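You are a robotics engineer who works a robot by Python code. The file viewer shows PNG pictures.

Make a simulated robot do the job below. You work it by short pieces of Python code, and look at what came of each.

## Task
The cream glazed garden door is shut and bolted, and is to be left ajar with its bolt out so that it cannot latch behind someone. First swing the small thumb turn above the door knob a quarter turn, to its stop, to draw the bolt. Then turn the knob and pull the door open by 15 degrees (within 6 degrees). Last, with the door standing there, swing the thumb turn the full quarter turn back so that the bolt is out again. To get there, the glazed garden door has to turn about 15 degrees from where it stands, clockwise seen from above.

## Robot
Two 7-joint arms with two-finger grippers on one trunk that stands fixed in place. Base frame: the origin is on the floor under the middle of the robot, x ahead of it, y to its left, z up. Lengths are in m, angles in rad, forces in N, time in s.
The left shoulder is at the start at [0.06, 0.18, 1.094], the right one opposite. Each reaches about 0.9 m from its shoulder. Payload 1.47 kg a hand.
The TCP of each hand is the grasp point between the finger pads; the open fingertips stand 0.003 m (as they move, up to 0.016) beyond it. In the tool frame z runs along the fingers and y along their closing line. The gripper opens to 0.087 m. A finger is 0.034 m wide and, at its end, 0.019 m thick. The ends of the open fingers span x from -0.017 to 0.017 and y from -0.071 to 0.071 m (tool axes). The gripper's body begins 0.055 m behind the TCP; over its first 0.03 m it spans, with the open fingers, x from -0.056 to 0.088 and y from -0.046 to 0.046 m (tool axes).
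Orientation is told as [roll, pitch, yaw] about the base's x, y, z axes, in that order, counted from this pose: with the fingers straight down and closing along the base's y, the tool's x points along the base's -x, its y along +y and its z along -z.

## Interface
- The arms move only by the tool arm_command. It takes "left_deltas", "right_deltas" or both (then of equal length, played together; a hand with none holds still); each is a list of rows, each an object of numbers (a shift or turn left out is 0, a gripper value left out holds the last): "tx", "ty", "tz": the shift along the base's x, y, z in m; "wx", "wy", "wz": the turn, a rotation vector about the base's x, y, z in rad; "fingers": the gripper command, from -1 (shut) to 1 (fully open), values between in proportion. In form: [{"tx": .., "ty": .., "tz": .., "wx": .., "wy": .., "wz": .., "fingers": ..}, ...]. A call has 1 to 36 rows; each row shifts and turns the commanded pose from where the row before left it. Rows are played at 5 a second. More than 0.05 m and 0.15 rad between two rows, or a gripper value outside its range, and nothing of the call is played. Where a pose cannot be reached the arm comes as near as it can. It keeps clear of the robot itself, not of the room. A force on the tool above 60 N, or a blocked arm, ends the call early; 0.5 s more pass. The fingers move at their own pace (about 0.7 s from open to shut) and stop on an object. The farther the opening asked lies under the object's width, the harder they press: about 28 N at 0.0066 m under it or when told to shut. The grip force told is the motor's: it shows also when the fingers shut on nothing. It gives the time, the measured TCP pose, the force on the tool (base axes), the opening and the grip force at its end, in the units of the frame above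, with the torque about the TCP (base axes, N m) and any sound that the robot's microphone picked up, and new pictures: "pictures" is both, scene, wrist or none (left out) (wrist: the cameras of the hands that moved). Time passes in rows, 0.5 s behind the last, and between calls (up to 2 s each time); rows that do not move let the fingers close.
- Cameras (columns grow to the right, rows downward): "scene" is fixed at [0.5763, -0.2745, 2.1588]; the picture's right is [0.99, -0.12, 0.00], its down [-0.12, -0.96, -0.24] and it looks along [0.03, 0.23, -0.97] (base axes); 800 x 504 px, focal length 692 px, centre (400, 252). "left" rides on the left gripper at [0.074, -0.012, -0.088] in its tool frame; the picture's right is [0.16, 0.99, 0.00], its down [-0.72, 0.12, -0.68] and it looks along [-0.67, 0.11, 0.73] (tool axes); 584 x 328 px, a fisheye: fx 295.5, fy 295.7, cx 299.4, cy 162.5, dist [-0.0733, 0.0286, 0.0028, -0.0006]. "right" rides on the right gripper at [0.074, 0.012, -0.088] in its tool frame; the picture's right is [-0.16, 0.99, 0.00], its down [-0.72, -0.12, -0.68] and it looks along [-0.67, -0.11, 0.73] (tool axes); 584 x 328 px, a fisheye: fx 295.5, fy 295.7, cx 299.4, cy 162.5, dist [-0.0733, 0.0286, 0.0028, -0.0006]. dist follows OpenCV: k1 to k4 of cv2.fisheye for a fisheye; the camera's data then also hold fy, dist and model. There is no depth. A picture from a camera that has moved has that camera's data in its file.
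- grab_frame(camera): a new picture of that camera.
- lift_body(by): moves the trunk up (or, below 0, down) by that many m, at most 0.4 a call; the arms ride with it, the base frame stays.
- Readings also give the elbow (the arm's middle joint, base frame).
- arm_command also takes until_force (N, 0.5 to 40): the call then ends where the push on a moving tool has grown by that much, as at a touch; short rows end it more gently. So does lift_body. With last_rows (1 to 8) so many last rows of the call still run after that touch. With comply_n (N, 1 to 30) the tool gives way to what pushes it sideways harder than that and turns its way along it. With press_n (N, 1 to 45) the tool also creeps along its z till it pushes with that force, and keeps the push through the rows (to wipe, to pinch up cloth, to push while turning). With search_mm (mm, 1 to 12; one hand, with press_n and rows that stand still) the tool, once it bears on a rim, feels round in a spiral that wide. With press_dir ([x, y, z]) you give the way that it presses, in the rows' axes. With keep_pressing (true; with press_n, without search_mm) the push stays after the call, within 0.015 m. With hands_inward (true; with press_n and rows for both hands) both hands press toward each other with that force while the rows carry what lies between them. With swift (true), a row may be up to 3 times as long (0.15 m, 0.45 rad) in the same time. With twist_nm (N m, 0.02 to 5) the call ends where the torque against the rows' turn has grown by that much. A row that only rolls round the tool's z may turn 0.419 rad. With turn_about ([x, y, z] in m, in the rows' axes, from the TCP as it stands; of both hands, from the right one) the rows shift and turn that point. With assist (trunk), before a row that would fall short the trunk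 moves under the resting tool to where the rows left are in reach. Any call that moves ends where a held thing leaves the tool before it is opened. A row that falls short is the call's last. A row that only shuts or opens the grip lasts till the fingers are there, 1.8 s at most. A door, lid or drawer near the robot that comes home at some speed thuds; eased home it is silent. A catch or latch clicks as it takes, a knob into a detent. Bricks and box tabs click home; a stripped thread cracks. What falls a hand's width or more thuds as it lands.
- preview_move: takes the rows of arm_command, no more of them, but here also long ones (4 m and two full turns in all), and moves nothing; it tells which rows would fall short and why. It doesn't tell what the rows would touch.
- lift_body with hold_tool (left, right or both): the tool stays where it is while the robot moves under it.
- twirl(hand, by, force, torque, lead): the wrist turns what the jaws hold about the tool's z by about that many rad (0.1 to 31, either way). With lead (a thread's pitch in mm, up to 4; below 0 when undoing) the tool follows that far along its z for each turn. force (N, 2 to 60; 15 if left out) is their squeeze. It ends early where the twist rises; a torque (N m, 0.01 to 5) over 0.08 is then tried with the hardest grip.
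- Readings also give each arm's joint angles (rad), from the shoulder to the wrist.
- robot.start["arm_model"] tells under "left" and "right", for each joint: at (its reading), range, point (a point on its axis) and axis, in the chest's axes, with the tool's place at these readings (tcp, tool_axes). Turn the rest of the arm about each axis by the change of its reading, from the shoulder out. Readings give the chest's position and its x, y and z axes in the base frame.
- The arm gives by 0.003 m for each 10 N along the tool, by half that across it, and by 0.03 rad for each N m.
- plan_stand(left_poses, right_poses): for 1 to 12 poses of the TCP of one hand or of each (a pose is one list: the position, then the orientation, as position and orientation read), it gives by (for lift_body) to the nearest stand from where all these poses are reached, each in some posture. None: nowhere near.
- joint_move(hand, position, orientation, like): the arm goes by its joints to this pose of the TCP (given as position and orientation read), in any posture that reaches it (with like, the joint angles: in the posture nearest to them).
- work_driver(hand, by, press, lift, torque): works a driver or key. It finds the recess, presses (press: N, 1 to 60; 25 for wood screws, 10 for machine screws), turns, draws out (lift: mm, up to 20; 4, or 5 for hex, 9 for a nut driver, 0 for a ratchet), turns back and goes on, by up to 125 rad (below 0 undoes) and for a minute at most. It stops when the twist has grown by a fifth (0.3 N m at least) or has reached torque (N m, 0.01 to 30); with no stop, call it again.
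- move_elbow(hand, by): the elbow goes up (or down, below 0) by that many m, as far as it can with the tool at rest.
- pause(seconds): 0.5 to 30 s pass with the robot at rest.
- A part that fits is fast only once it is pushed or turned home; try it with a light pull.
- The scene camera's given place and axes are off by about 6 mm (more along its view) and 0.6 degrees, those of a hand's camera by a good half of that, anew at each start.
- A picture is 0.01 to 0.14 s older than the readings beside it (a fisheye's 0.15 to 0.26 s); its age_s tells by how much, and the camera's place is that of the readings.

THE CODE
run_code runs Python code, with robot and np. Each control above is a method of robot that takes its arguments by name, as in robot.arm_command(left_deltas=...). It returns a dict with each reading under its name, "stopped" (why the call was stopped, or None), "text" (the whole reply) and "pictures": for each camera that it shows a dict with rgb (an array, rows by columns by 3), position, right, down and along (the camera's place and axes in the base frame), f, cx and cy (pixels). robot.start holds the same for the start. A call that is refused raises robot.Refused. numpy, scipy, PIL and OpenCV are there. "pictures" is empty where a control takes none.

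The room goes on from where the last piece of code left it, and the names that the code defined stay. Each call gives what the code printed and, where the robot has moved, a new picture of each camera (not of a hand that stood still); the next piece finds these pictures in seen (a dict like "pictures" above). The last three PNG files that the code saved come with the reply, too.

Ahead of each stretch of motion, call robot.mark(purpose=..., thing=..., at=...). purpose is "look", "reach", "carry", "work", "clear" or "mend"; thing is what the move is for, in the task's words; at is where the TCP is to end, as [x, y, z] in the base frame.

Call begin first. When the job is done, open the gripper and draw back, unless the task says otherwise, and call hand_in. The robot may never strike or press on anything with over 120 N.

Request:
begin()

```text
The code runs in /workdir/runs/start0.
time: 0.0
left_position: [0.4919, 0.2086, 1.126]
left_orientation: [0.0, 0.002, 0.001]
left_force: [-0.2, -0.6, 0.6]
left_wrist_torque: [0.02, -0.01, 0.04]
left_gripper_width: 0.0867
left_grasp_force: 0.1
left_joint angles: [-0.112, 0.236, 0.005, 1.826, -0.384, 1.154, 0.286]
left_elbow: [0.1817, 0.2861, 1.4228]
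right_position: [0.6251, -0.2184, 1.1515]
right_orientation: [0.0, 0.0, 0.0]
right_force: [-0.1, 0.1, 0.2]
right_wrist_torque: [0.0, 0.0, -0.01]
right_gripper_width: 0.0867
right_grasp_force: 0.1
right_joint angles: [-0.136, 0.579, -0.08, 1.213, -0.311, 1.384, 0.133]
right_elbow: [0.2906, -0.2521, 1.3706]
trunk travel left (down, up): [-0.094, 0.136]
chest position: [0.0301, 0.0005, 1.095]
chest axes: [[1.0, 0.0002, 0.0], [-0.0002, 1.0, 0.0], [0.0, 0.0, 1.0]]
at 0 s; pictures: scene, right, left
```

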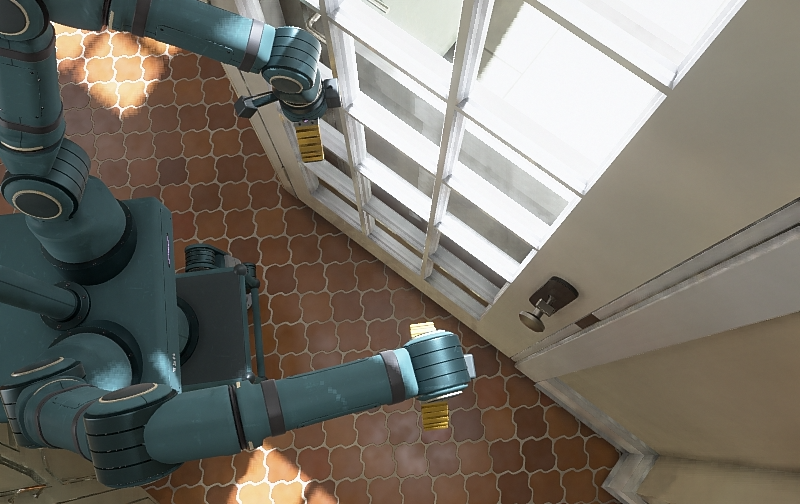

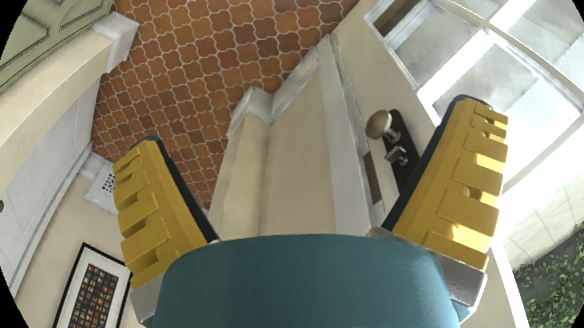

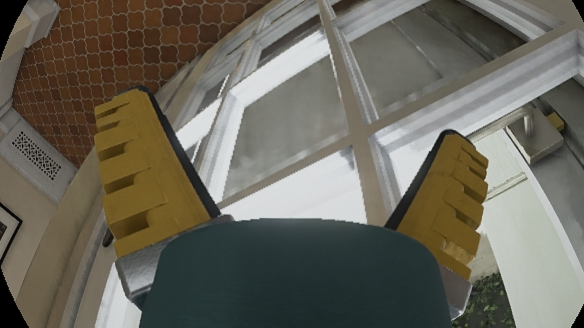

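```python
from PIL import Image
import cv2, json
S=robot.start
print(S.keys())
for k,p in S['pictures'].items():
    print(k,{a:(b if a!='rgb' else b.shape) for a,b in p.items()})
print(S['arm_model'])
def crop(p,box,s,name):
    im=Image.fromarray(p['rgb'].astype(np.uint8)).crop(box)
    im=im.resize((im.width*s,im.height*s),Image.LANCZOS); im.save(name)
crop(S['pictures']['scene'],(490,250,630,370),7,'a.png')
crop(S['pictures']['right'],(330,85,450,215),7,'b.png')
crop(S['pictures']['scene'],(0,0,800,504),2,'c.png')
```

```text
dict_keys(['stopped', 'text', 'time', 'left_position', 'left_orientation', 'left_force', 'left_wrist_torque', 'left_gripper_width', 'left_grasp_force', 'left_joint angles', 'left_elbow', 'right_position', 'right_orientation', 'right_force', 'right_wrist_torque', 'right_gripper_width', 'right_grasp_force', 'right_joint angles', 'right_elbow', 'trunk travel left (down, up)', 'chest position', 'chest axes', 'pictures', 'arm_model'])
scene {'position': array([ 0.5763, -0.2745,  2.1588]), 'right': array([ 0.9926, -0.1218,  0.    ]), 'down': array([-0.1183, -0.9645, -0.2362]), 'along': array([ 0.0288,  0.2344, -0.9717]), 'f': 692.4, 'cx': 400.0, 'cy': 252.0, 'age_s': 0.02, 'rgb': (504, 800, 3)}
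right {'position': array([ 0.5499, -0.2068,  1.2399]), 'right': array([ 1.588e-01,  9.874e-01, -5.000e-04]), 'down': array([ 0.7243, -0.1161,  0.6796]), 'along': array([ 0.6709, -0.1083, -0.7336]), 'f': 295.5, 'cx': 299.4, 'cy': 162.5, 'fy': 295.7, 'dist': array([-0.0733,  0.0286,  0.0028, -0.0006]), 'model': 'fisheye', 'age_s': 0.172, 'rgb': (328, 584, 3)}
left {'position': array([0.4189, 0.1966, 1.214 ]), 'right': array([-1.580e-01,  9.875e-01,  3.000e-04]), 'down': array([0.7237, 0.1156, 0.6803]), 'along': array([ 0.6718,  0.1077, -0.7329]), 'f': 295.5, 'cx': 299.4, 'cy': 162.5, 'fy': 295.7, 'dist': array([-0.0733,  0.0286,  0.0028, -0.0006]), 'model': 'fisheye', 'age_s': 0.188, 'rgb': (328, 584, 3)}
{'left': {'at': [-0.11188, 0.23492, 0.00489, 1.82492, -0.3831, 1.15279, 0.28641], 'range': [[-2.25147, 2.25147], [-1.46608, 2.05949], [-2.56563, 2.56563], [0.03491, 2.56563], [-2.86234, 2.86234], [-2.00713, 2.00713], [-3.00197, 3.00197]], 'point': [[0.03, 0.1229, -0.1556], [0.03, 0.1797, 0.0], [0.0553, 0.2134, 0.1007], [0.1505, 0.2852, 0.329], [0.2622, 0.2669, 0.3172], [0.4626, 0.208, 0.2245], [0.4626, 0.208, 0.1545]], 'axis': [[0.0, 0.3429, 0.9394], [0.1116, 0.9335, -0.3408], [-0.2313, -0.3091, -0.9225], [0.1162, 0.9326, -0.3416], [-0.8768, 0.2579, 0.4059], [0.2822, 0.9593, 0.0], [0.0, 0.0, 1.0]], 'slides': [False, False, False, False, False, False, False], 'tcp': [0.4626, 0.208, 0.0321], 'tool_axes': [[-1.0, -0.0003, 0.0], [-0.0003, 1.0, 0.0], [0.0, 0.0, -1.0]]}, 'right': {'at': [-0.13561, 0.58015, -0.07976, 1.21283, -0.31137, 1.38387, 0.13195], 'range': [[-2.25147, 2.25147], [-1.46608, 2.05949], [-2.56563, 2.56563], [0.03491, 2.56563], [-2.86234, 2.86234], [-2.00713, 2.00713], [-3.00197, 3.00197]], 'point': [[0.03, -0.1229, -0.1556], [0.03, -0.1797, 0.0], [0.0893, -0.2034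, 0.0886], [0.2591, -0.2505, 0.2764], [0.3719, -0.2472, 0.2916], [0.5945, -0.2177, 0.2492], [0.5945, -0.2177, 0.1792]], 'axis': [[0.0, 0.3429, -0.9394], [-0.1352, 0.9307, 0.3398], [0.5431, -0.2172, 0.8111], [-0.0688, 0.9512, 0.3007], [0.9741, 0.1291, -0.1857], [-0.1315, 0.9913, -0.0003], [0.0002, -0.0003, -1.0]], 'slides': [False, False, False, False, False, False, False], 'tcp': [0.5945, -0.2177, 0.0568], 'tool_axes': [[-1.0, 0.0001, -0.0002], [0.0001, 1.0, -0.0003], [0.0002, -0.0003, -1.0]]}}
at 0 s; pictures: a.png, b.png, c.png
```

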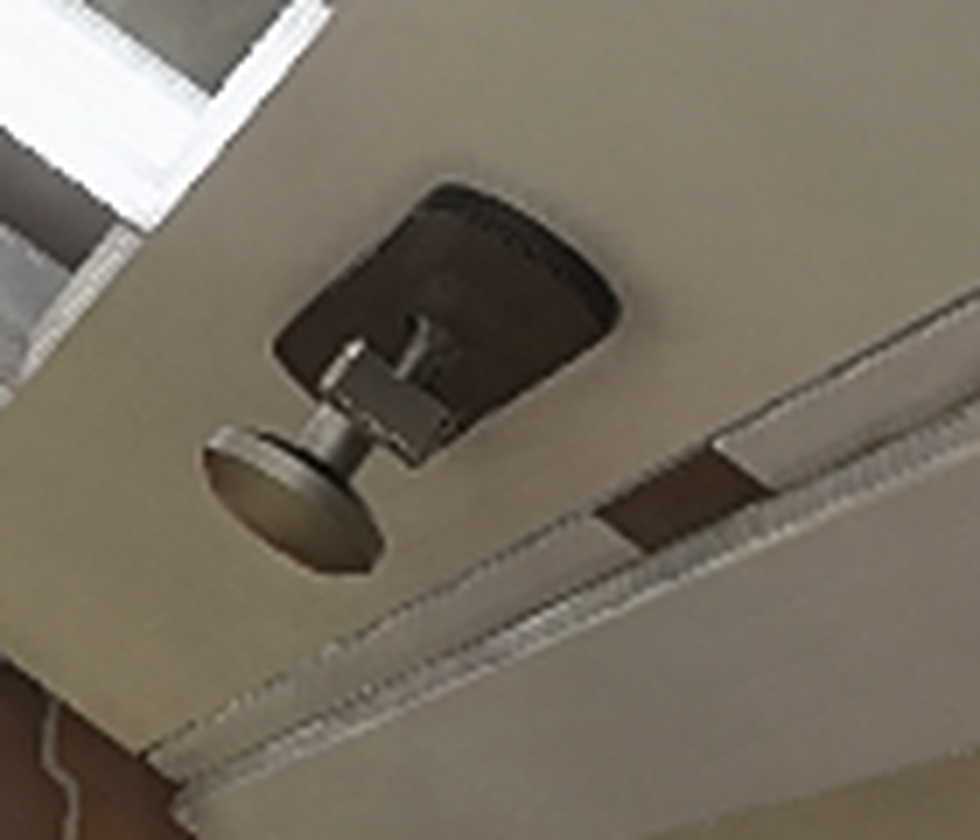

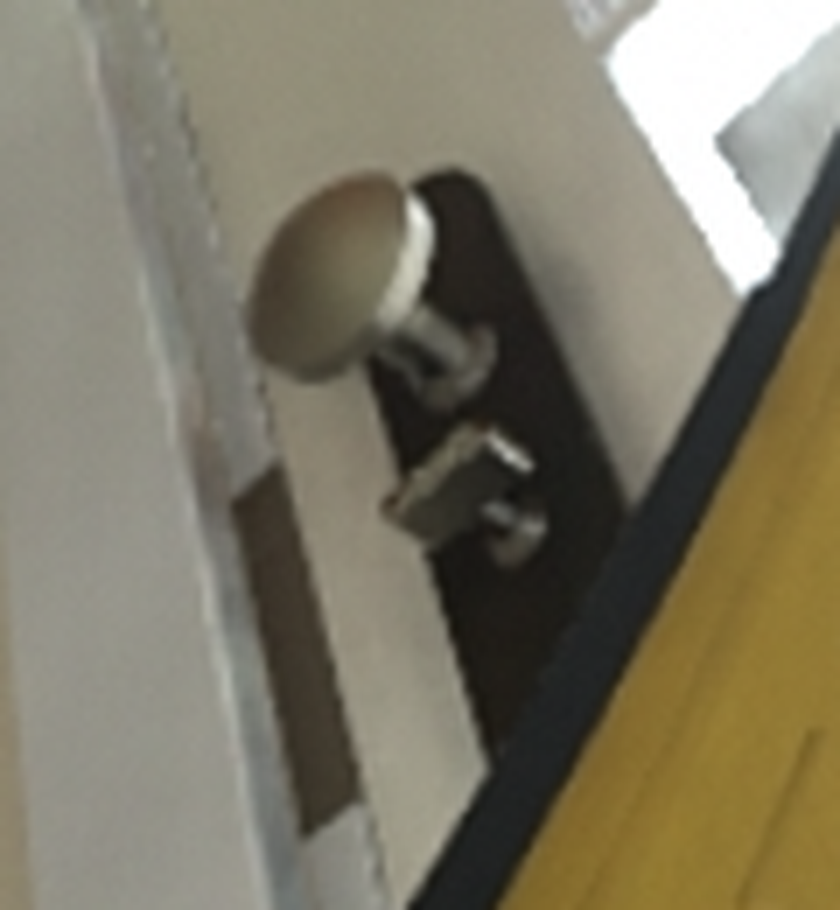

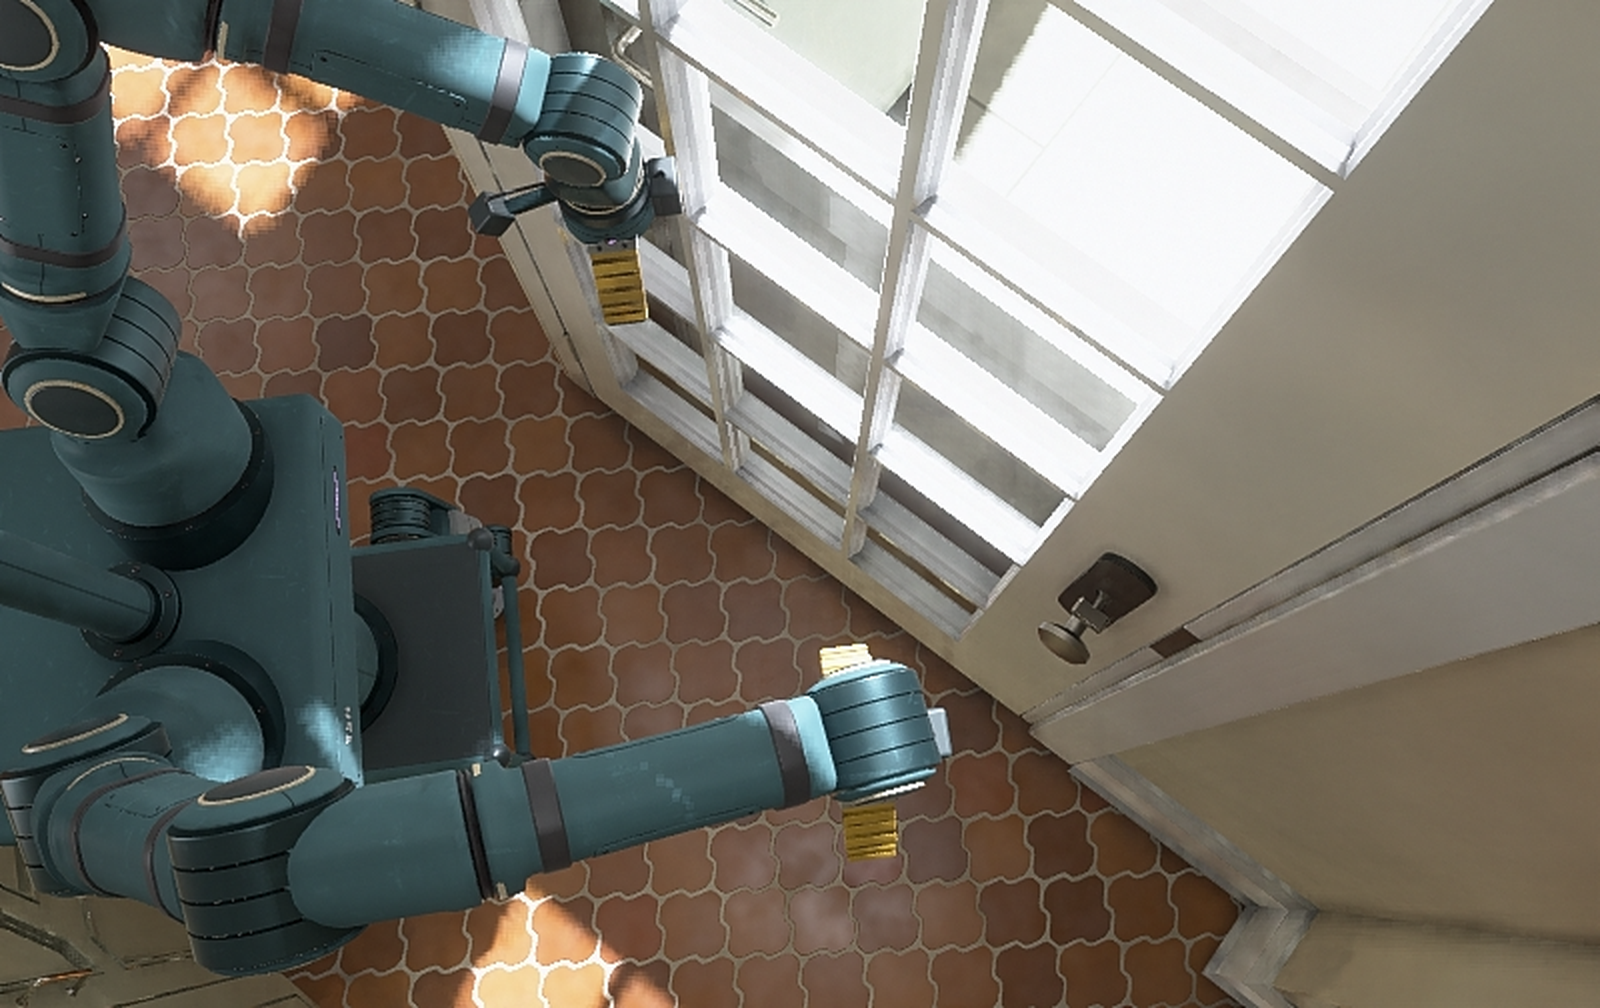

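```python
from scipy.spatial.transform import Rotation as Rot
np.set_printoptions(precision=4,suppress=True,linewidth=150)
def ray(p,u,v):
    if p.get('model')=='fisheye':
        K=np.array([[p['f'],0,p['cx']],[0,p['fy'],p['cy']],[0,0,1]])
        x,y=cv2.fisheye.undistortPoints(np.array([[[u,v]]],float),K,np.array(p['dist'],float))[0,0]
    else:
        x=(u-p['cx'])/p['f'];y=(v-p['cy'])/p['f']
    d=x*p['right']+y*p['down']+p['along']
    return np.array(p['position']),d/np.linalg.norm(d)
def proj(p,X):
    d=np.array(X)-p['position']; c=np.array([d@p['right'],d@p['down'],d@p['along']])
    if p.get('model')=='fisheye':
        r=np.hypot(c[0],c[1]); th=np.arctan2(r,c[2]); k=p['dist']
        td=th*(1+k[0]*th**2+k[1]*th**4+k[2]*th**6+k[3]*th**8)
        return np.array([p['cx']+p['f']*td*c[0]/r,p['cy']+p['fy']*td*c[1]/r])
    return np.array([p['cx']+p['f']*c[0]/c[2],p['cy']+p['f']*c[1]/c[2]])
def tri(*rays):
    A=np.zeros((3,3));b=np.zeros(3)
    for o,d in rays:
        M=np.eye(3)-np.outer(d,d);A+=M;b+=M@o
    X=np.linalg.solve(A,b)
    return X,[float(np.linalg.norm(np.cross(X-o,d))) for o,d in rays]
def onz(p,u,v,z):
    o,d=ray(p,u,v); return o+d*(z-o[2])/d[2]
P0=S['pictures'];sc=P0['scene'];rc=P0['right'];lc=P0['left']
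A=lambda x,y:(490+x/7-.5,250+y/7-.5)
B=lambda x,y:(330+x/7-.5,85+y/7-.5)
print('knob',tri(ray(sc,*A(288,510)),ray(rc,*B(325,275))))
print('thumb',tri(ray(sc,*A(390,400)),ray(rc,*B(460,490))))
print('thumb base',tri(ray(sc,*A(432,338)),ray(rc,*B(520,538))))
print('thumb corner',tri(ray(sc,*A(358,345)),ray(rc,*B(525,468))))
print('strike top',tri(ray(sc,*A(712,445)),ray(rc,*B(360,800))))
print('strike bot',tri(ray(sc,*A(594,512)),ray(rc,*B(280,462))))
for uv in [(300,197),(380,261),(430,298),(514,360),(535,383),(620,454)]:
    print(uv,onz(sc,*uv,0.0),onz(sc,*uv,0.01))
crop(sc,(220,60,380,240),6,'a.png')
crop(sc,(440,290,600,420),6,'b.png')
crop(lc,(0,0,584,328),3,'c.png')
```

```text
knob (array([ 0.846 , -0.1242,  0.8425]), [0.0003376608609381281, 0.0003376608609382359])
thumb (array([ 0.8646, -0.1053,  0.9036]), [0.0010289061806477101, 0.0010289061806476767])
thumb base (array([ 0.8771, -0.0911,  0.9087]), [0.001104942551535904, 0.0011049425515358782])
thumb corner (array([ 0.8583, -0.0904,  0.9057]), [0.0008375816806474627, 0.0008375816806474012])
strike top (array([ 0.9387, -0.1305,  0.9288]), [0.0005928051196092863, 0.0005928051196092837])
strike bot (array([ 0.9392, -0.1299,  0.8034]), [0.001248924588936189, 0.0012489245889360497])
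(300, 197) [0.3381 0.4699 0.    ] [0.3392 0.4665 0.01  ]
(380, 261) [0.5732 0.2246 0.    ] [0.5732 0.2223 0.01  ]
(430, 298) [0.7161 0.0863 0.    ] [0.7155 0.0847 0.01  ]
(514, 360) [ 0.9483 -0.1377  0.    ] [ 0.9465 -0.1383  0.01  ]
(535, 383) [ 1.001  -0.2147  0.    ] [ 0.999  -0.2149  0.01  ]
(620, 454) [ 1.2187 -0.4523  0.    ] [ 1.2158 -0.4514  0.01  ]
at 0 s; pictures: a.png, b.png, c.png
```

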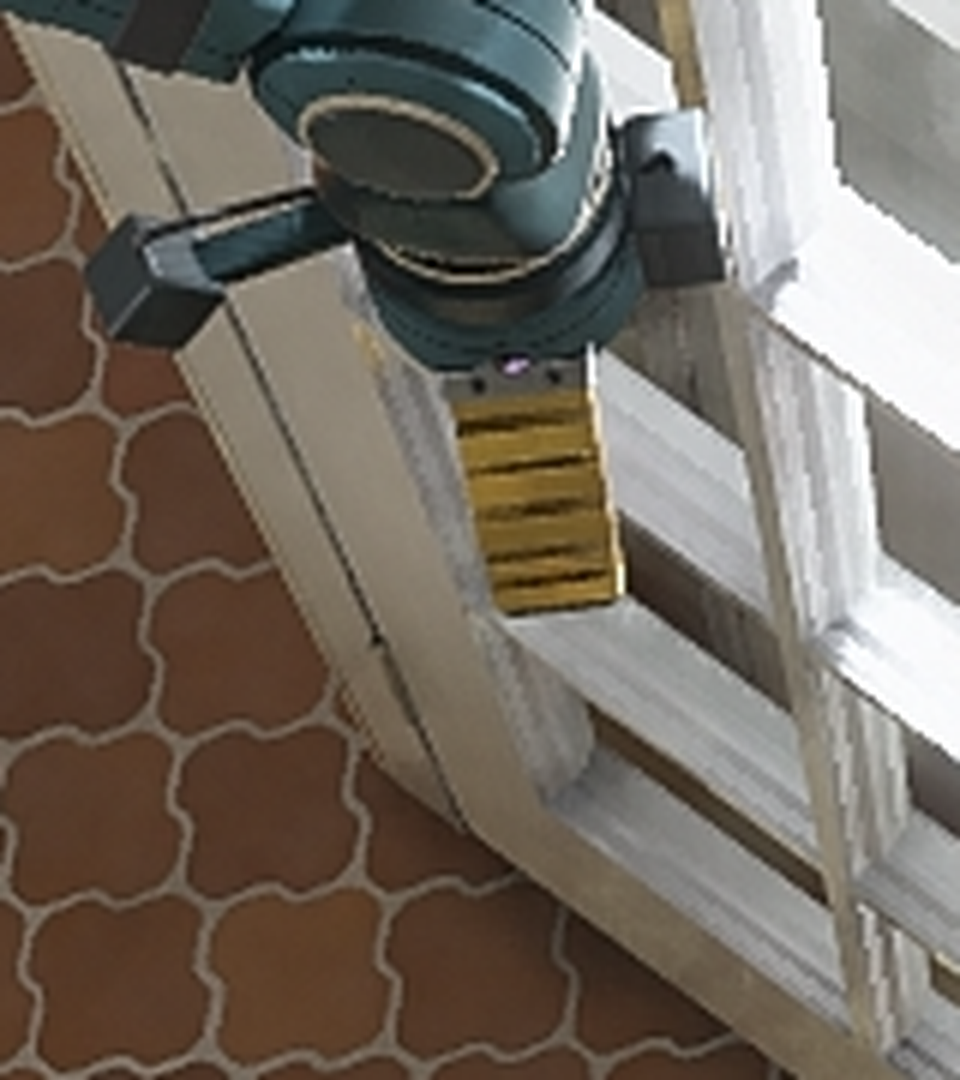

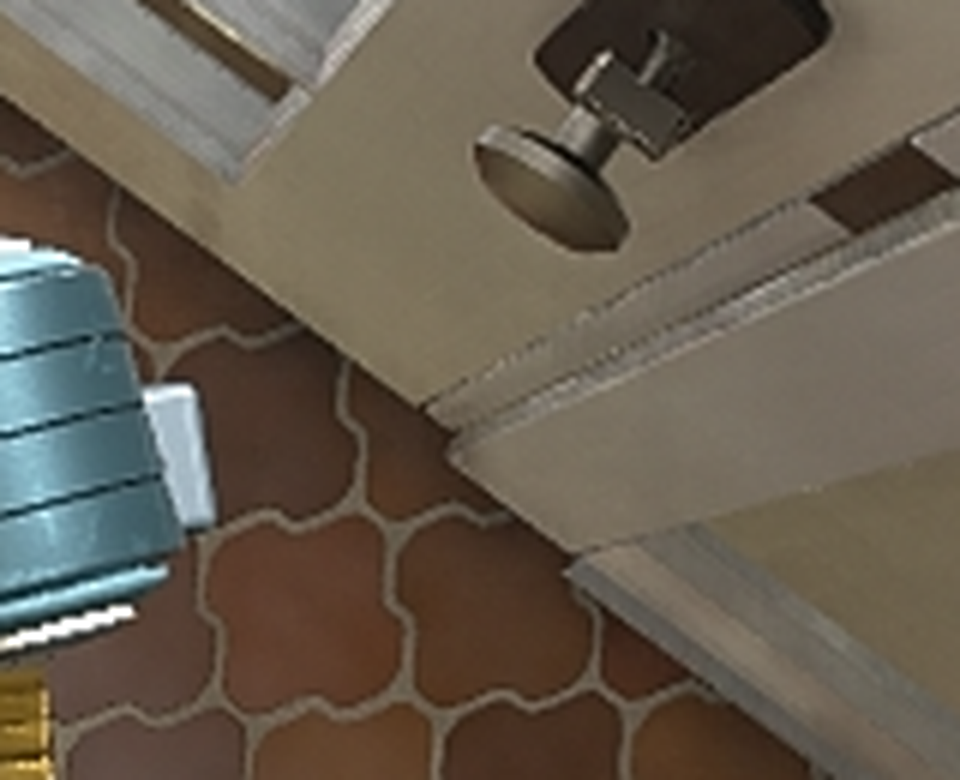

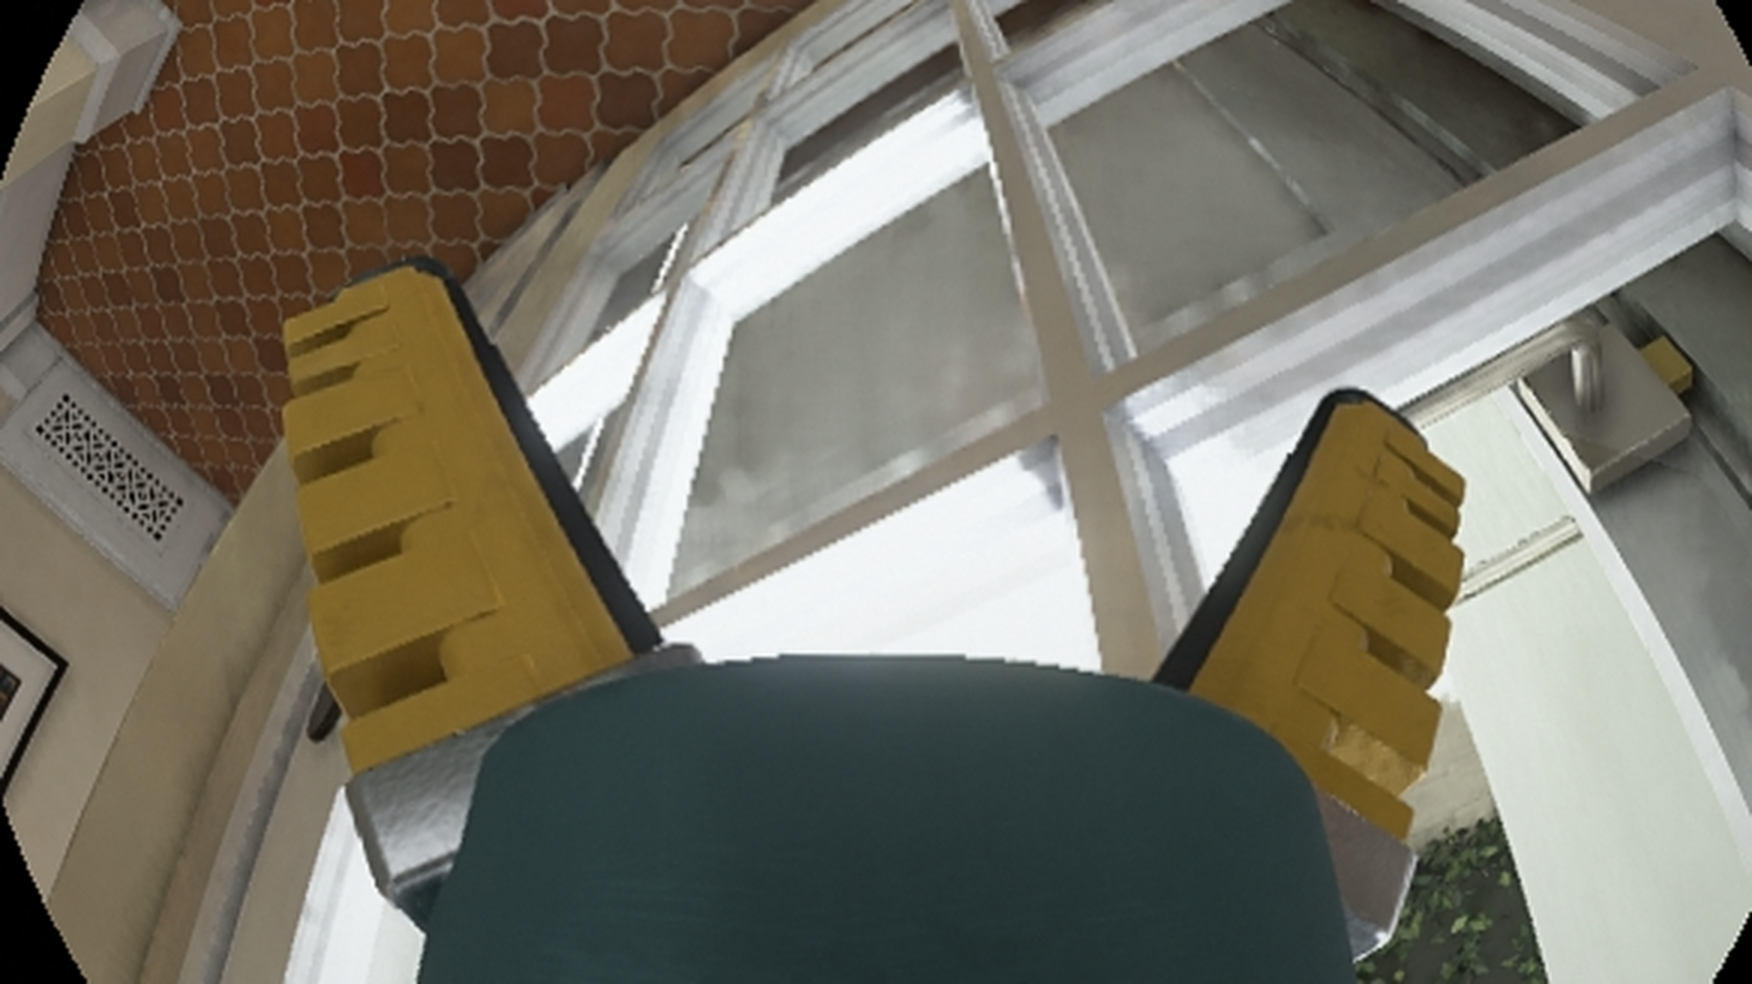

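```python
R0=np.diag([-1.,1,-1])
def Rof(o): return Rot.from_euler('xyz',o).as_matrix()@R0
def Oof(R): return Rot.from_matrix(R@R0.T).as_euler('xyz')
Rr=Rof(S['right_orientation']);pr=np.array(S['right_position'])
def onplane(p,u,v,X0,n):
    o,d=ray(p,u,v); return o+d*((np.array(X0)-o)@n)/(d@n)
for uv in [(455,98),(470,98),(490,106),(507,117),(503,160),(497,205),(486,255),(484,272),(395,230),(380,228),(420,160),(440,125),(160,138),(143,140),(113,165),(120,225),(132,288),(208,243),(220,240)]:
    X=onplane(rc,*uv,pr+Rr[:,0]*0.017,Rr[:,0]); print(uv,Rr.T@(X-pr))
crop(rc,(360,80,530,328),5,'a.png')
crop(rc,(95,120,245,328),5,'b.png')
# bottom edge
g=sc['rgb'].astype(float)
pts=[]
for u in list(range(305,445,4))+list(range(446,508,4)):
    v0=197+(u-300)*(360-197)/(514-300)
    vs=np.arange(int(v0)-6,int(v0)+9)
    col=g[vs,u,1]; dd=-np.diff(col); i=np.argmax(dd)
    if 0<i<len(dd)-1:
        w=np.clip(dd[i-1:i+2],0,None); v=(vs[i-1:i+2]+.5)@w/w.sum(); pts.append((u,v))
pts=np.array(pts); W=np.array([onz(sc,*q,0.01) for q in pts])
for it in range(3):
    c=np.polyfit(W[:,0],W[:,1],1); r=W[:,1]-np.polyval(c,W[:,0]); W=W[np.abs(r)<2*r.std()+1e-4]
print(c,np.degrees(np.arctan(c[0])),r.std(),len(W))
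print('hinge gap',onz(sc,220+468/6-.5,60+830/6-.5,0.01),'free',onz(sc,440+422/6-.5,290+410/6-.5,0.01))
```

```text
(455, 98) [0.017  0.0635 0.0017]
(470, 98) [0.017  0.0705 0.0011]
(490, 106) [ 0.017   0.077  -0.0054]
(507, 117) [ 0.017   0.0809 -0.0132]
(503, 160) [ 0.017   0.0656 -0.0345]
(497, 205) [ 0.017   0.0548 -0.0502]
(486, 255) [ 0.017   0.0456 -0.0634]
(484, 272) [ 0.017   0.0436 -0.0675]
(395, 230) [ 0.017   0.0248 -0.0518]
(380, 228) [ 0.017   0.0213 -0.0506]
(420, 160) [ 0.017   0.0374 -0.0297]
(440, 125) [ 0.017   0.0499 -0.0144]
(160, 138) [ 0.017  -0.0567  0.0003]
(143, 140) [ 0.017  -0.0668  0.0014]
(113, 165) [ 0.017  -0.0776 -0.0127]
(120, 225) [ 0.017  -0.0563 -0.0443]
(132, 288) [ 0.017  -0.0424 -0.0657]
(208, 243) [ 0.017  -0.0214 -0.0509]
(220, 240) [ 0.017  -0.0181 -0.0501]
[-0.9876  0.7919] -44.64372074084026 0.0003343958564215764 49
hinge gap [0.3308 0.4646 0.01  ] free [ 0.9349 -0.1302  0.01  ]
at 0 s; pictures: a.png, b.png
```

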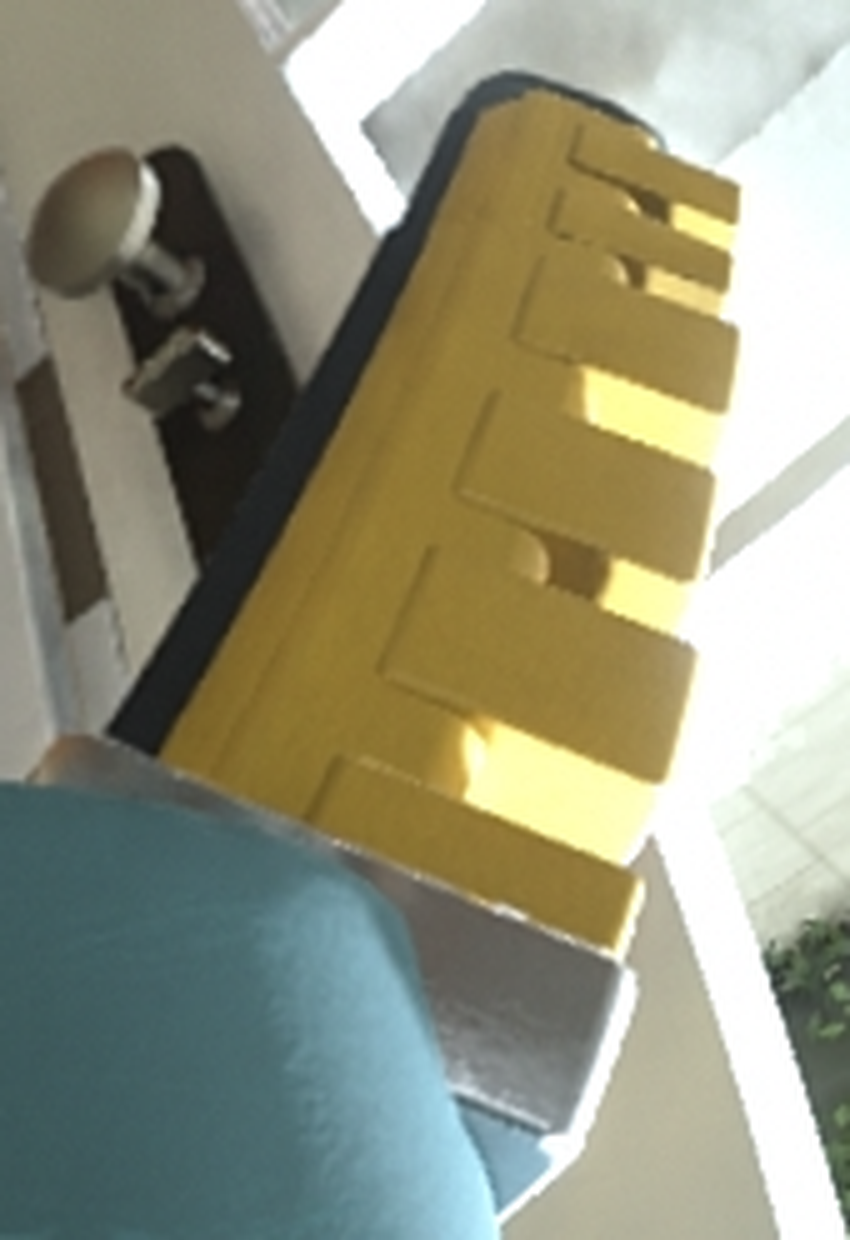

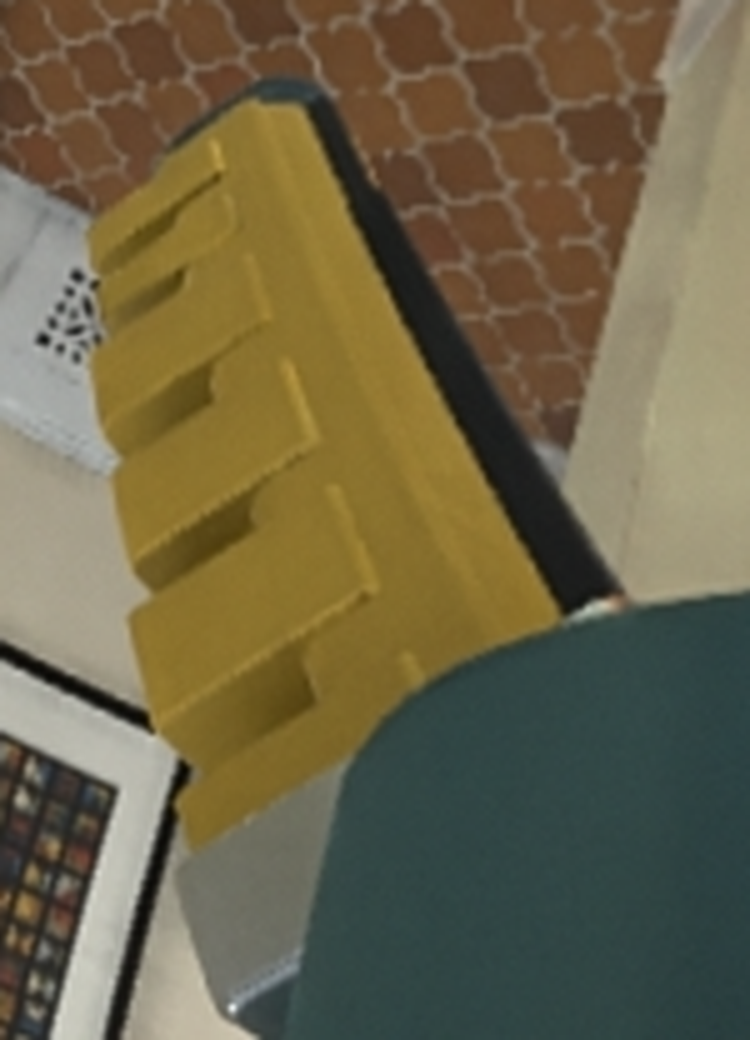

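```python
ang=np.radians(45.36)
a=np.array([np.cos(ang),np.sin(ang),0]); lft=np.array([-a[1],a[0],0]); up=np.array([0,0,1.])
def Rtool(z,x):
    z=z/np.linalg.norm(z); x=x-z*(x@z); x/=np.linalg.norm(x); return np.c_[x,np.cross(z,x),z]
T=np.array([0.8646,-0.1053,0.902]); Kn=np.array([0.85,-0.12,0.84])
for nm,x in [('left',lft),('right',-lft),('up',up),('down',-up)]:
    R=Rtool(a,x)
    for nm2,X in [('T',T-0.005*a),('K',Kn)]:
        r=robot.plan_stand(right_poses=[list(map(float,X))+list(map(float,Oof(R)))])
        print(nm,nm2,r['text'])
def fk(hand,q,chest):
    m=S['arm_model'][hand]; R=np.eye(3); t=np.zeros(3); pts=[]
    for i in range(7):
        ax=np.array(m['axis'][i]);ax=ax/np.linalg.norm(ax);pt=np.array(m['point'][i])
        pts.append(R@pt+t+chest)
        Ri=Rot.from_rotvec(ax*(q[i]-m['at'][i])).as_matrix()
        t=R@(pt-Ri@pt)+t; R=R@Ri
    return R@np.array(m['tcp'])+t+chest, R@np.array(m['tool_axes']).T, np.array(pts)
def row(d=(0,0,0),w=(0,0,0),f=None):
    r=dict(tx=float(d[0]),ty=float(d[1]),tz=float(d[2]),wx=float(w[0]),wy=float(w[1]),wz=float(w[2]))
    if f is not None: r['fingers']=float(f)
    return r
for nm,x in [('left',lft),('right',-lft)]:
    R=Rtool(a,x); w=Rot.from_matrix(R@Rr.T).as_rotvec()
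    for sg in (1,-1):
        r=robot.preview_move(right_deltas=[row(T-0.1*a-pr,w),row(0.095*a),row(w=sg*a*1.6)])
        print(nm,sg,np.linalg.norm(w),r)
```

```text
left T by: None
left K by: None
right T by: None
right K by: None
solution.py:74: UserWarning: Gimbal lock detected. Setting third angle to zero since it is not possible to uniquely determine all angles.
up T by: None
up K by: None
down T by: None
down K by: None
left 1 1.7155333032813092 {'stopped': None, 'text': 'every row is in reach', 'every row is in reach': '', 'pictures': {}}
left -1 1.7155333032813092 {'stopped': None, 'text': 'every row is in reach', 'every row is in reach': '', 'pictures': {}}
right 1 2.597829497130559 {'stopped': None, 'text': 'every row is in reach', 'every row is in reach': '', 'pictures': {}}
right -1 2.597829497130559 {'stopped': None, 'text': 'every row is in reach', 'every row is in reach': '', 'pictures': {}}
at 0 s; pictures: scene
```

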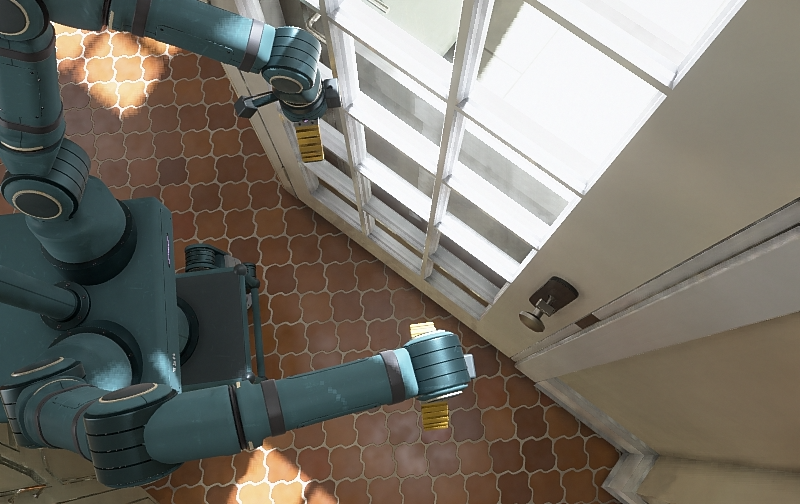

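```python
from scipy.optimize import least_squares
chest=np.array(S['chest position'])
q0=np.array(S['right_joint angles'])
print(fk('right',q0,chest))
def ik(hand,X,R,qs,chest,wq=0.002):
    rg=np.array(S['arm_model'][hand]['range'])
    def f(q):
        p,Rq,_=fk(hand,q,chest)
        return np.r_[p-X,0.3*Rot.from_matrix(Rq@R.T).as_rotvec(),wq*(q-qs)]
    s=least_squares(f,np.clip(qs,rg[:,0]+1e-3,rg[:,1]-1e-3),bounds=(rg[:,0],rg[:,1]))
    return s.x,np.linalg.norm(s.fun[:3]),np.linalg.norm(s.fun[3:6])/0.3
for e in np.arange(0.04,1.3,0.1):
    q=q0.copy();q[3]=e;pp=fk('right',q,chest)[2];print(round(e,2),round(np.linalg.norm(pp[5]-pp[1]),4),end='; ')
print()
sh=fk('right',q0,chest)[2][1]
for dz in (0,-0.05,-0.09):
    for X in (T-0.005*a,Kn):
        print(dz,np.linalg.norm(X-0.1924*a-sh-[0,0,dz]))
    for nm,x in [('left',lft),('down',-up),('up',up)]:
        print(nm,ik('right',T-0.005*a,Rtool(a,x),q0,chest+[0,0,dz]))
R=Rtool(a,lft)
print(Oof(R))
for b in (0.005,0.02,0.04,0.07,0.1,0.2):
    print(b,robot.plan_stand(right_poses=[list(map(float,T-b*a))+list(map(float,Oof(R)))]))
print(robot.plan_stand(right_poses=[list(map(float,pr))+[0,0,0]]))
```

```text
(array([ 0.6245, -0.2172,  1.1524]), array([[-1.    ,  0.0014,  0.001 ],
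       [ 0.0014,  1.    ,  0.0001],
       [-0.001 ,  0.0001, -1.    ]]), array([[ 0.0601, -0.1224,  0.9394],
       [ 0.0601, -0.1792,  1.095 ],
       [ 0.1193, -0.2029,  1.1837],
       [ 0.2889, -0.2501,  1.3717],
       [ 0.4017, -0.2468,  1.387 ],
       [ 0.6243, -0.2173,  1.3448],
       [ 0.6244, -0.2173,  1.2748]]))
0.04 0.7013; 0.14 0.7035; 0.24 0.704; 0.34 0.7026; 0.44 0.6995; 0.54 0.6947; 0.64 0.6882; 0.74 0.6799; 0.84 0.6699; 0.94 0.6583; 1.04 0.645; 1.14 0.6301; 1.24 0.6136; 
0 0.6963938242994588
0 0.7068999790710888
left (array([ 0.3903,  1.656 ,  0.9243,  0.5082,  0.608 ,  0.6955, -0.5432]), np.float64(1.776068295458774e-05), np.float64(0.00014540046546593702))
down (array([ 0.1248,  1.5635, -0.2678,  0.5119, -1.2478, -0.9835,  0.8972]), np.float64(0.00012081196842207454), np.float64(0.00035189359040082023))
up (array([0.3551, 1.6168, 0.7151, 0.5106, 0.8683, 0.7328, 0.9617]), np.float64(5.3344522518568916e-05), np.float64(7.079654811389693e-05))
-0.05 0.6842253711478541
-0.05 0.6904401352837903
left (array([ 0.4454,  1.5555,  0.9927,  0.6893,  0.5439,  0.5857, -0.5002]), np.float64(2.8164114440973357e-05), np.float64(0.00017255665124004722))
down (array([ 0.4941,  1.6722,  1.3617,  0.6897, -0.0316,  0.5505, -1.8244]), np.float64(2.6463416983018624e-05), np.float64(0.00024108706572702085))
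up (array([0.3755, 1.4773, 0.6825, 0.6904, 0.9631, 0.6628, 0.9282]), np.float64(1.6558789298269647e-05), np.float64(5.930992902888356e-05))
-0.09 0.676996572016737
-0.09 0.6796378303263387
left (array([ 0.4619,  1.4878,  1.026 ,  0.77  ,  0.4962,  0.5303, -0.4343]), np.float64(3.0506753750369045e-05), np.float64(0.00017819441836742527))
down (array([ 0.5123,  1.6222,  1.4003,  0.7704, -0.1433,  0.5024, -1.6945]), np.float64(2.5806563064255513e-05), np.float64(0.0002354745039545449))
up (array([0.3712, 1.3862, 0.6615, 0.7709, 1.0086, 0.6304, 0.9404]), np.float64(8.749581209825814e-06), np.float64(7.085961063267308e-05))
[ 1.5708  0.     -0.7791]
0.005 {'stopped': None, 'text': 'by: None', 'by': None, 'pictures': {}}
0.02 {'stopped': None, 'text': 'by: None', 'by': None, 'pictures': {}}
0.04 {'stopped': None, 'text': 'by: None', 'by': None, 'pictures': {}}
0.07 {'stopped': None, 'text': 'by: 0.0', 'by': 0.0, 'pictures': {}}
0.1 {'stopped': None, 'text': 'by: 0.0', 'by': 0.0, 'pictures': {}}
0.2 {'stopped': None, 'text': 'by: 0.0', 'by': 0.0, 'pictures': {}}
{'stopped': None, 'text': 'by: 0.1', 'by': 0.1, 'pictures': {}}
at 0 s; pictures: scene
```

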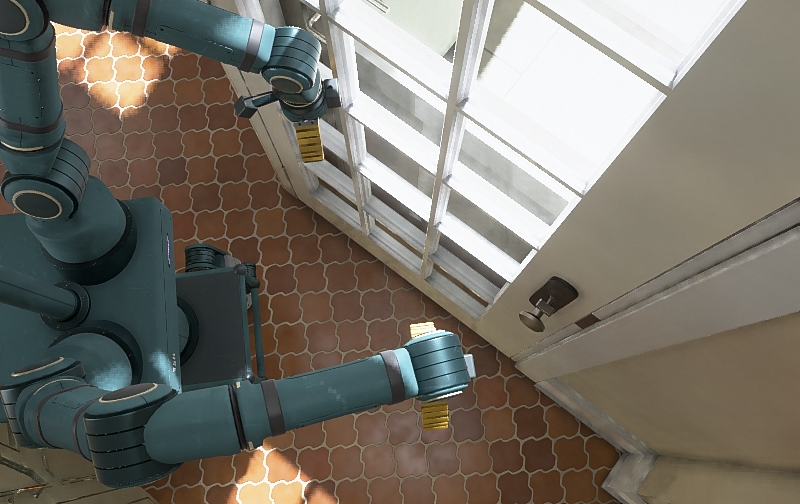

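```python
def prof(n,ramp=3):
    v=np.ones(n)
    for i in range(min(ramp,n//2)):
        v[i]=v[-1-i]=(i+1)/(ramp+1)
    return v/v.sum()
def seg(d,w=(0,0,0),n=10,f=None,ramp=3):
    return [row(np.array(d)*k,np.array(w)*k,f) for k in prof(n,ramp)]
fw=lambda w: 2*w/0.087-1
R1=Rtool(a,lft)
pre=T-0.08*a
w=Rot.from_matrix(R1@Rr.T).as_rotvec()
rr=seg(pre+[0,0,0.08]-pr,w,16,fw(0.02))
pl=np.array(S['left_position'])
ll=seg(np.array([0.34,0.15,1.126])-pl,n=16)
pv=robot.preview_move(left_deltas=ll,right_deltas=rr);print(pv['text'])
if 'every row' in pv['text']:
    robot.mark(purpose='reach',thing='thumb turn',at=[float(x) for x in pre])
    r1=robot.arm_command(left_deltas=ll,right_deltas=rr,pictures='both');print(r1['text'])
    if not r1['stopped']:
        r2=robot.lift_body(by=-0.08);print(r2['text'])
```

```text
every row is in reach
time: 3.7
left_position: [0.3417, 0.1497, 1.1264]
left_orientation: [0.0, 0.002, 0.002]
left_force: [-0.1, 0.3, -0.4]
left_wrist_torque: [-0.02, 0.0, 0.03]
left_gripper_width: 0.0867
left_grasp_force: 0.0
left_joint angles: [-0.241, -0.091, 0.113, 2.283, -0.358, 1.101, 0.541]
left_elbow: [0.0621, 0.2997, 1.44]
right_position: [0.8079, -0.1629, 0.9826]
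right_orientation: [1.57, 0.003, -0.782]
right_force: [0.3, 1.3, 0.2]
right_wrist_torque: [0.0, -0.02, 0.0]
right_gripper_width: 0.0218
right_grasp_force: 4.5
right_joint angles: [0.654, 1.328, 0.901, 1.119, 0.871, 0.522, -0.737]
right_elbow: [0.362, -0.3841, 1.0861]
left joints allow a turn about the tool's z of: [3.491, -2.443]
right joints allow a turn about the tool's z of: [3.84, -3.316]
trunk travel left (down, up): [-0.094, 0.136]
chest position: [0.0302, 0.0006, 1.095]
chest axes: [[1.0, 0.0, -0.0001], [0.0, 1.0, -0.0001], [0.0001, 0.0001, 1.0]]
time: 5.2
left_position: [0.3404, 0.1492, 1.0481]
left_orientation: [0.0, 0.0, 0.001]
left_force: [-0.5, 0.2, 0.0]
left_wrist_torque: [0.04, 0.04, -0.01]
left_gripper_width: 0.0867
left_grasp_force: 0.0
left_joint angles: [-0.232, -0.091, 0.122, 2.283, -0.356, 1.1, 0.539]
left_elbow: [0.063, 0.3017, 1.3584]
right_position: [0.8077, -0.1626, 0.9039]
right_orientation: [1.57, 0.003, -0.781]
right_force: [1.0, 0.4, -0.1]
right_wrist_torque: [0.02, 0.01, 0.01]
right_gripper_width: 0.0218
right_grasp_force: 4.5
right_joint angles: [0.654, 1.328, 0.901, 1.119, 0.869, 0.522, -0.735]
right_elbow: [0.3635, -0.3841, 1.0093]
trunk travel left (down, up): [-0.014, 0.216]
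chest position: [0.0292, -0.0007, 1.015]
chest axes: [[1.0, 0.0, 0.0002], [0.0, 1.0, 0.0], [-0.0002, 0.0, 1.0]]
at 5 s; pictures: scene, right, left
```

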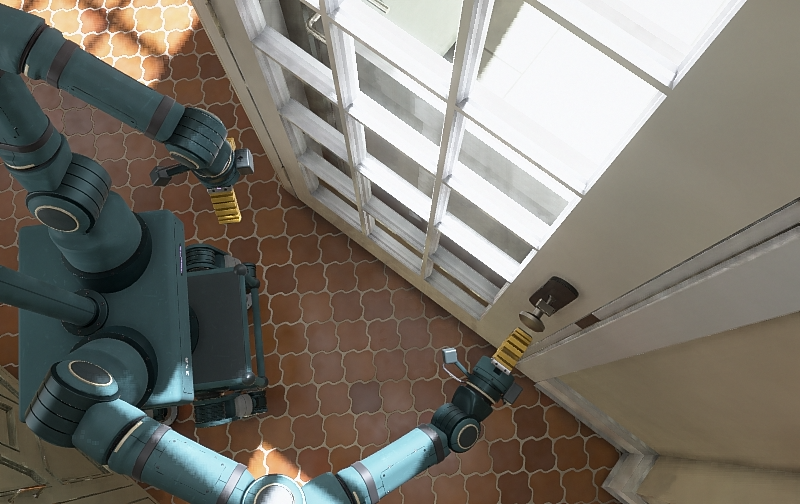

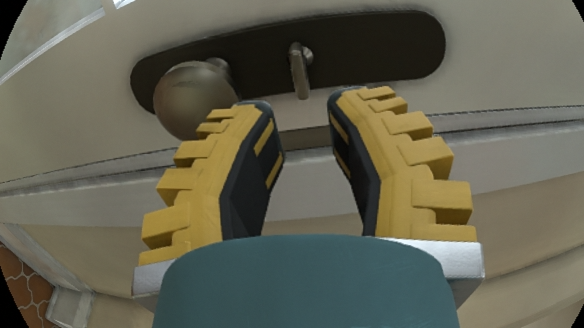

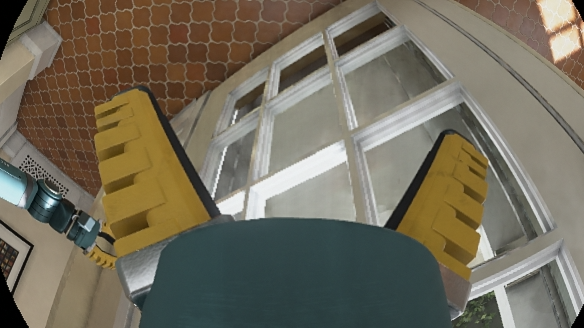

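```python
def avg(cam,n=4):
    ps=[robot.grab_frame(camera=cam)['pictures'][cam] for _ in range(n)]
    p=dict(ps[-1]);p['rgb']=np.mean([q['rgb'].astype(float) for q in ps],0);return p
def crop(p,box,s,name,gam=1.0,pts=None,lines=None):
    from PIL import ImageDraw
    arr=(255*(np.clip(p['rgb'],0,255)/255.)**gam).astype(np.uint8)
    im=Image.fromarray(arr).crop(box)
    im=im.resize((im.width*s,im.height*s),Image.BICUBIC)
    d=ImageDraw.Draw(im)
    cv=lambda X:tuple((proj(p,X)+.5-np.array(box[:2]))*s)
    for X in (pts or []):
        u,v=cv(X); d.ellipse([u-3,v-3,u+3,v+3],outline='red')
    for L in (lines or []):
        d.line([cv(X) for X in L],fill='lime')
    im.save(name)
rc1=avg('right');sc1=avg('scene')
print({k:v for k,v in rc1.items() if k!='rgb'})
crop(rc1,(260,25,350,115),11,'a.png',0.6)
crop(rc1,(120,0,460,170),5,'b.png',0.7)
crop(sc1,(480,265,600,385),9,'c.png',0.7)
```

```text
{'position': array([ 0.6921, -0.1719,  0.9159]), 'right': array([ 0.1144, -0.1104,  0.9873]), 'down': array([ 0.035 , -0.9927, -0.1151]), 'along': array([ 0.9928,  0.0477, -0.1097]), 'f': 295.5, 'cx': 299.4, 'cy': 162.5, 'fy': 295.7, 'dist': array([-0.0733,  0.0286,  0.0028, -0.0006]), 'model': 'fisheye', 'age_s': 0.171}
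at 5 s; pictures: a.png, b.png, c.png
```

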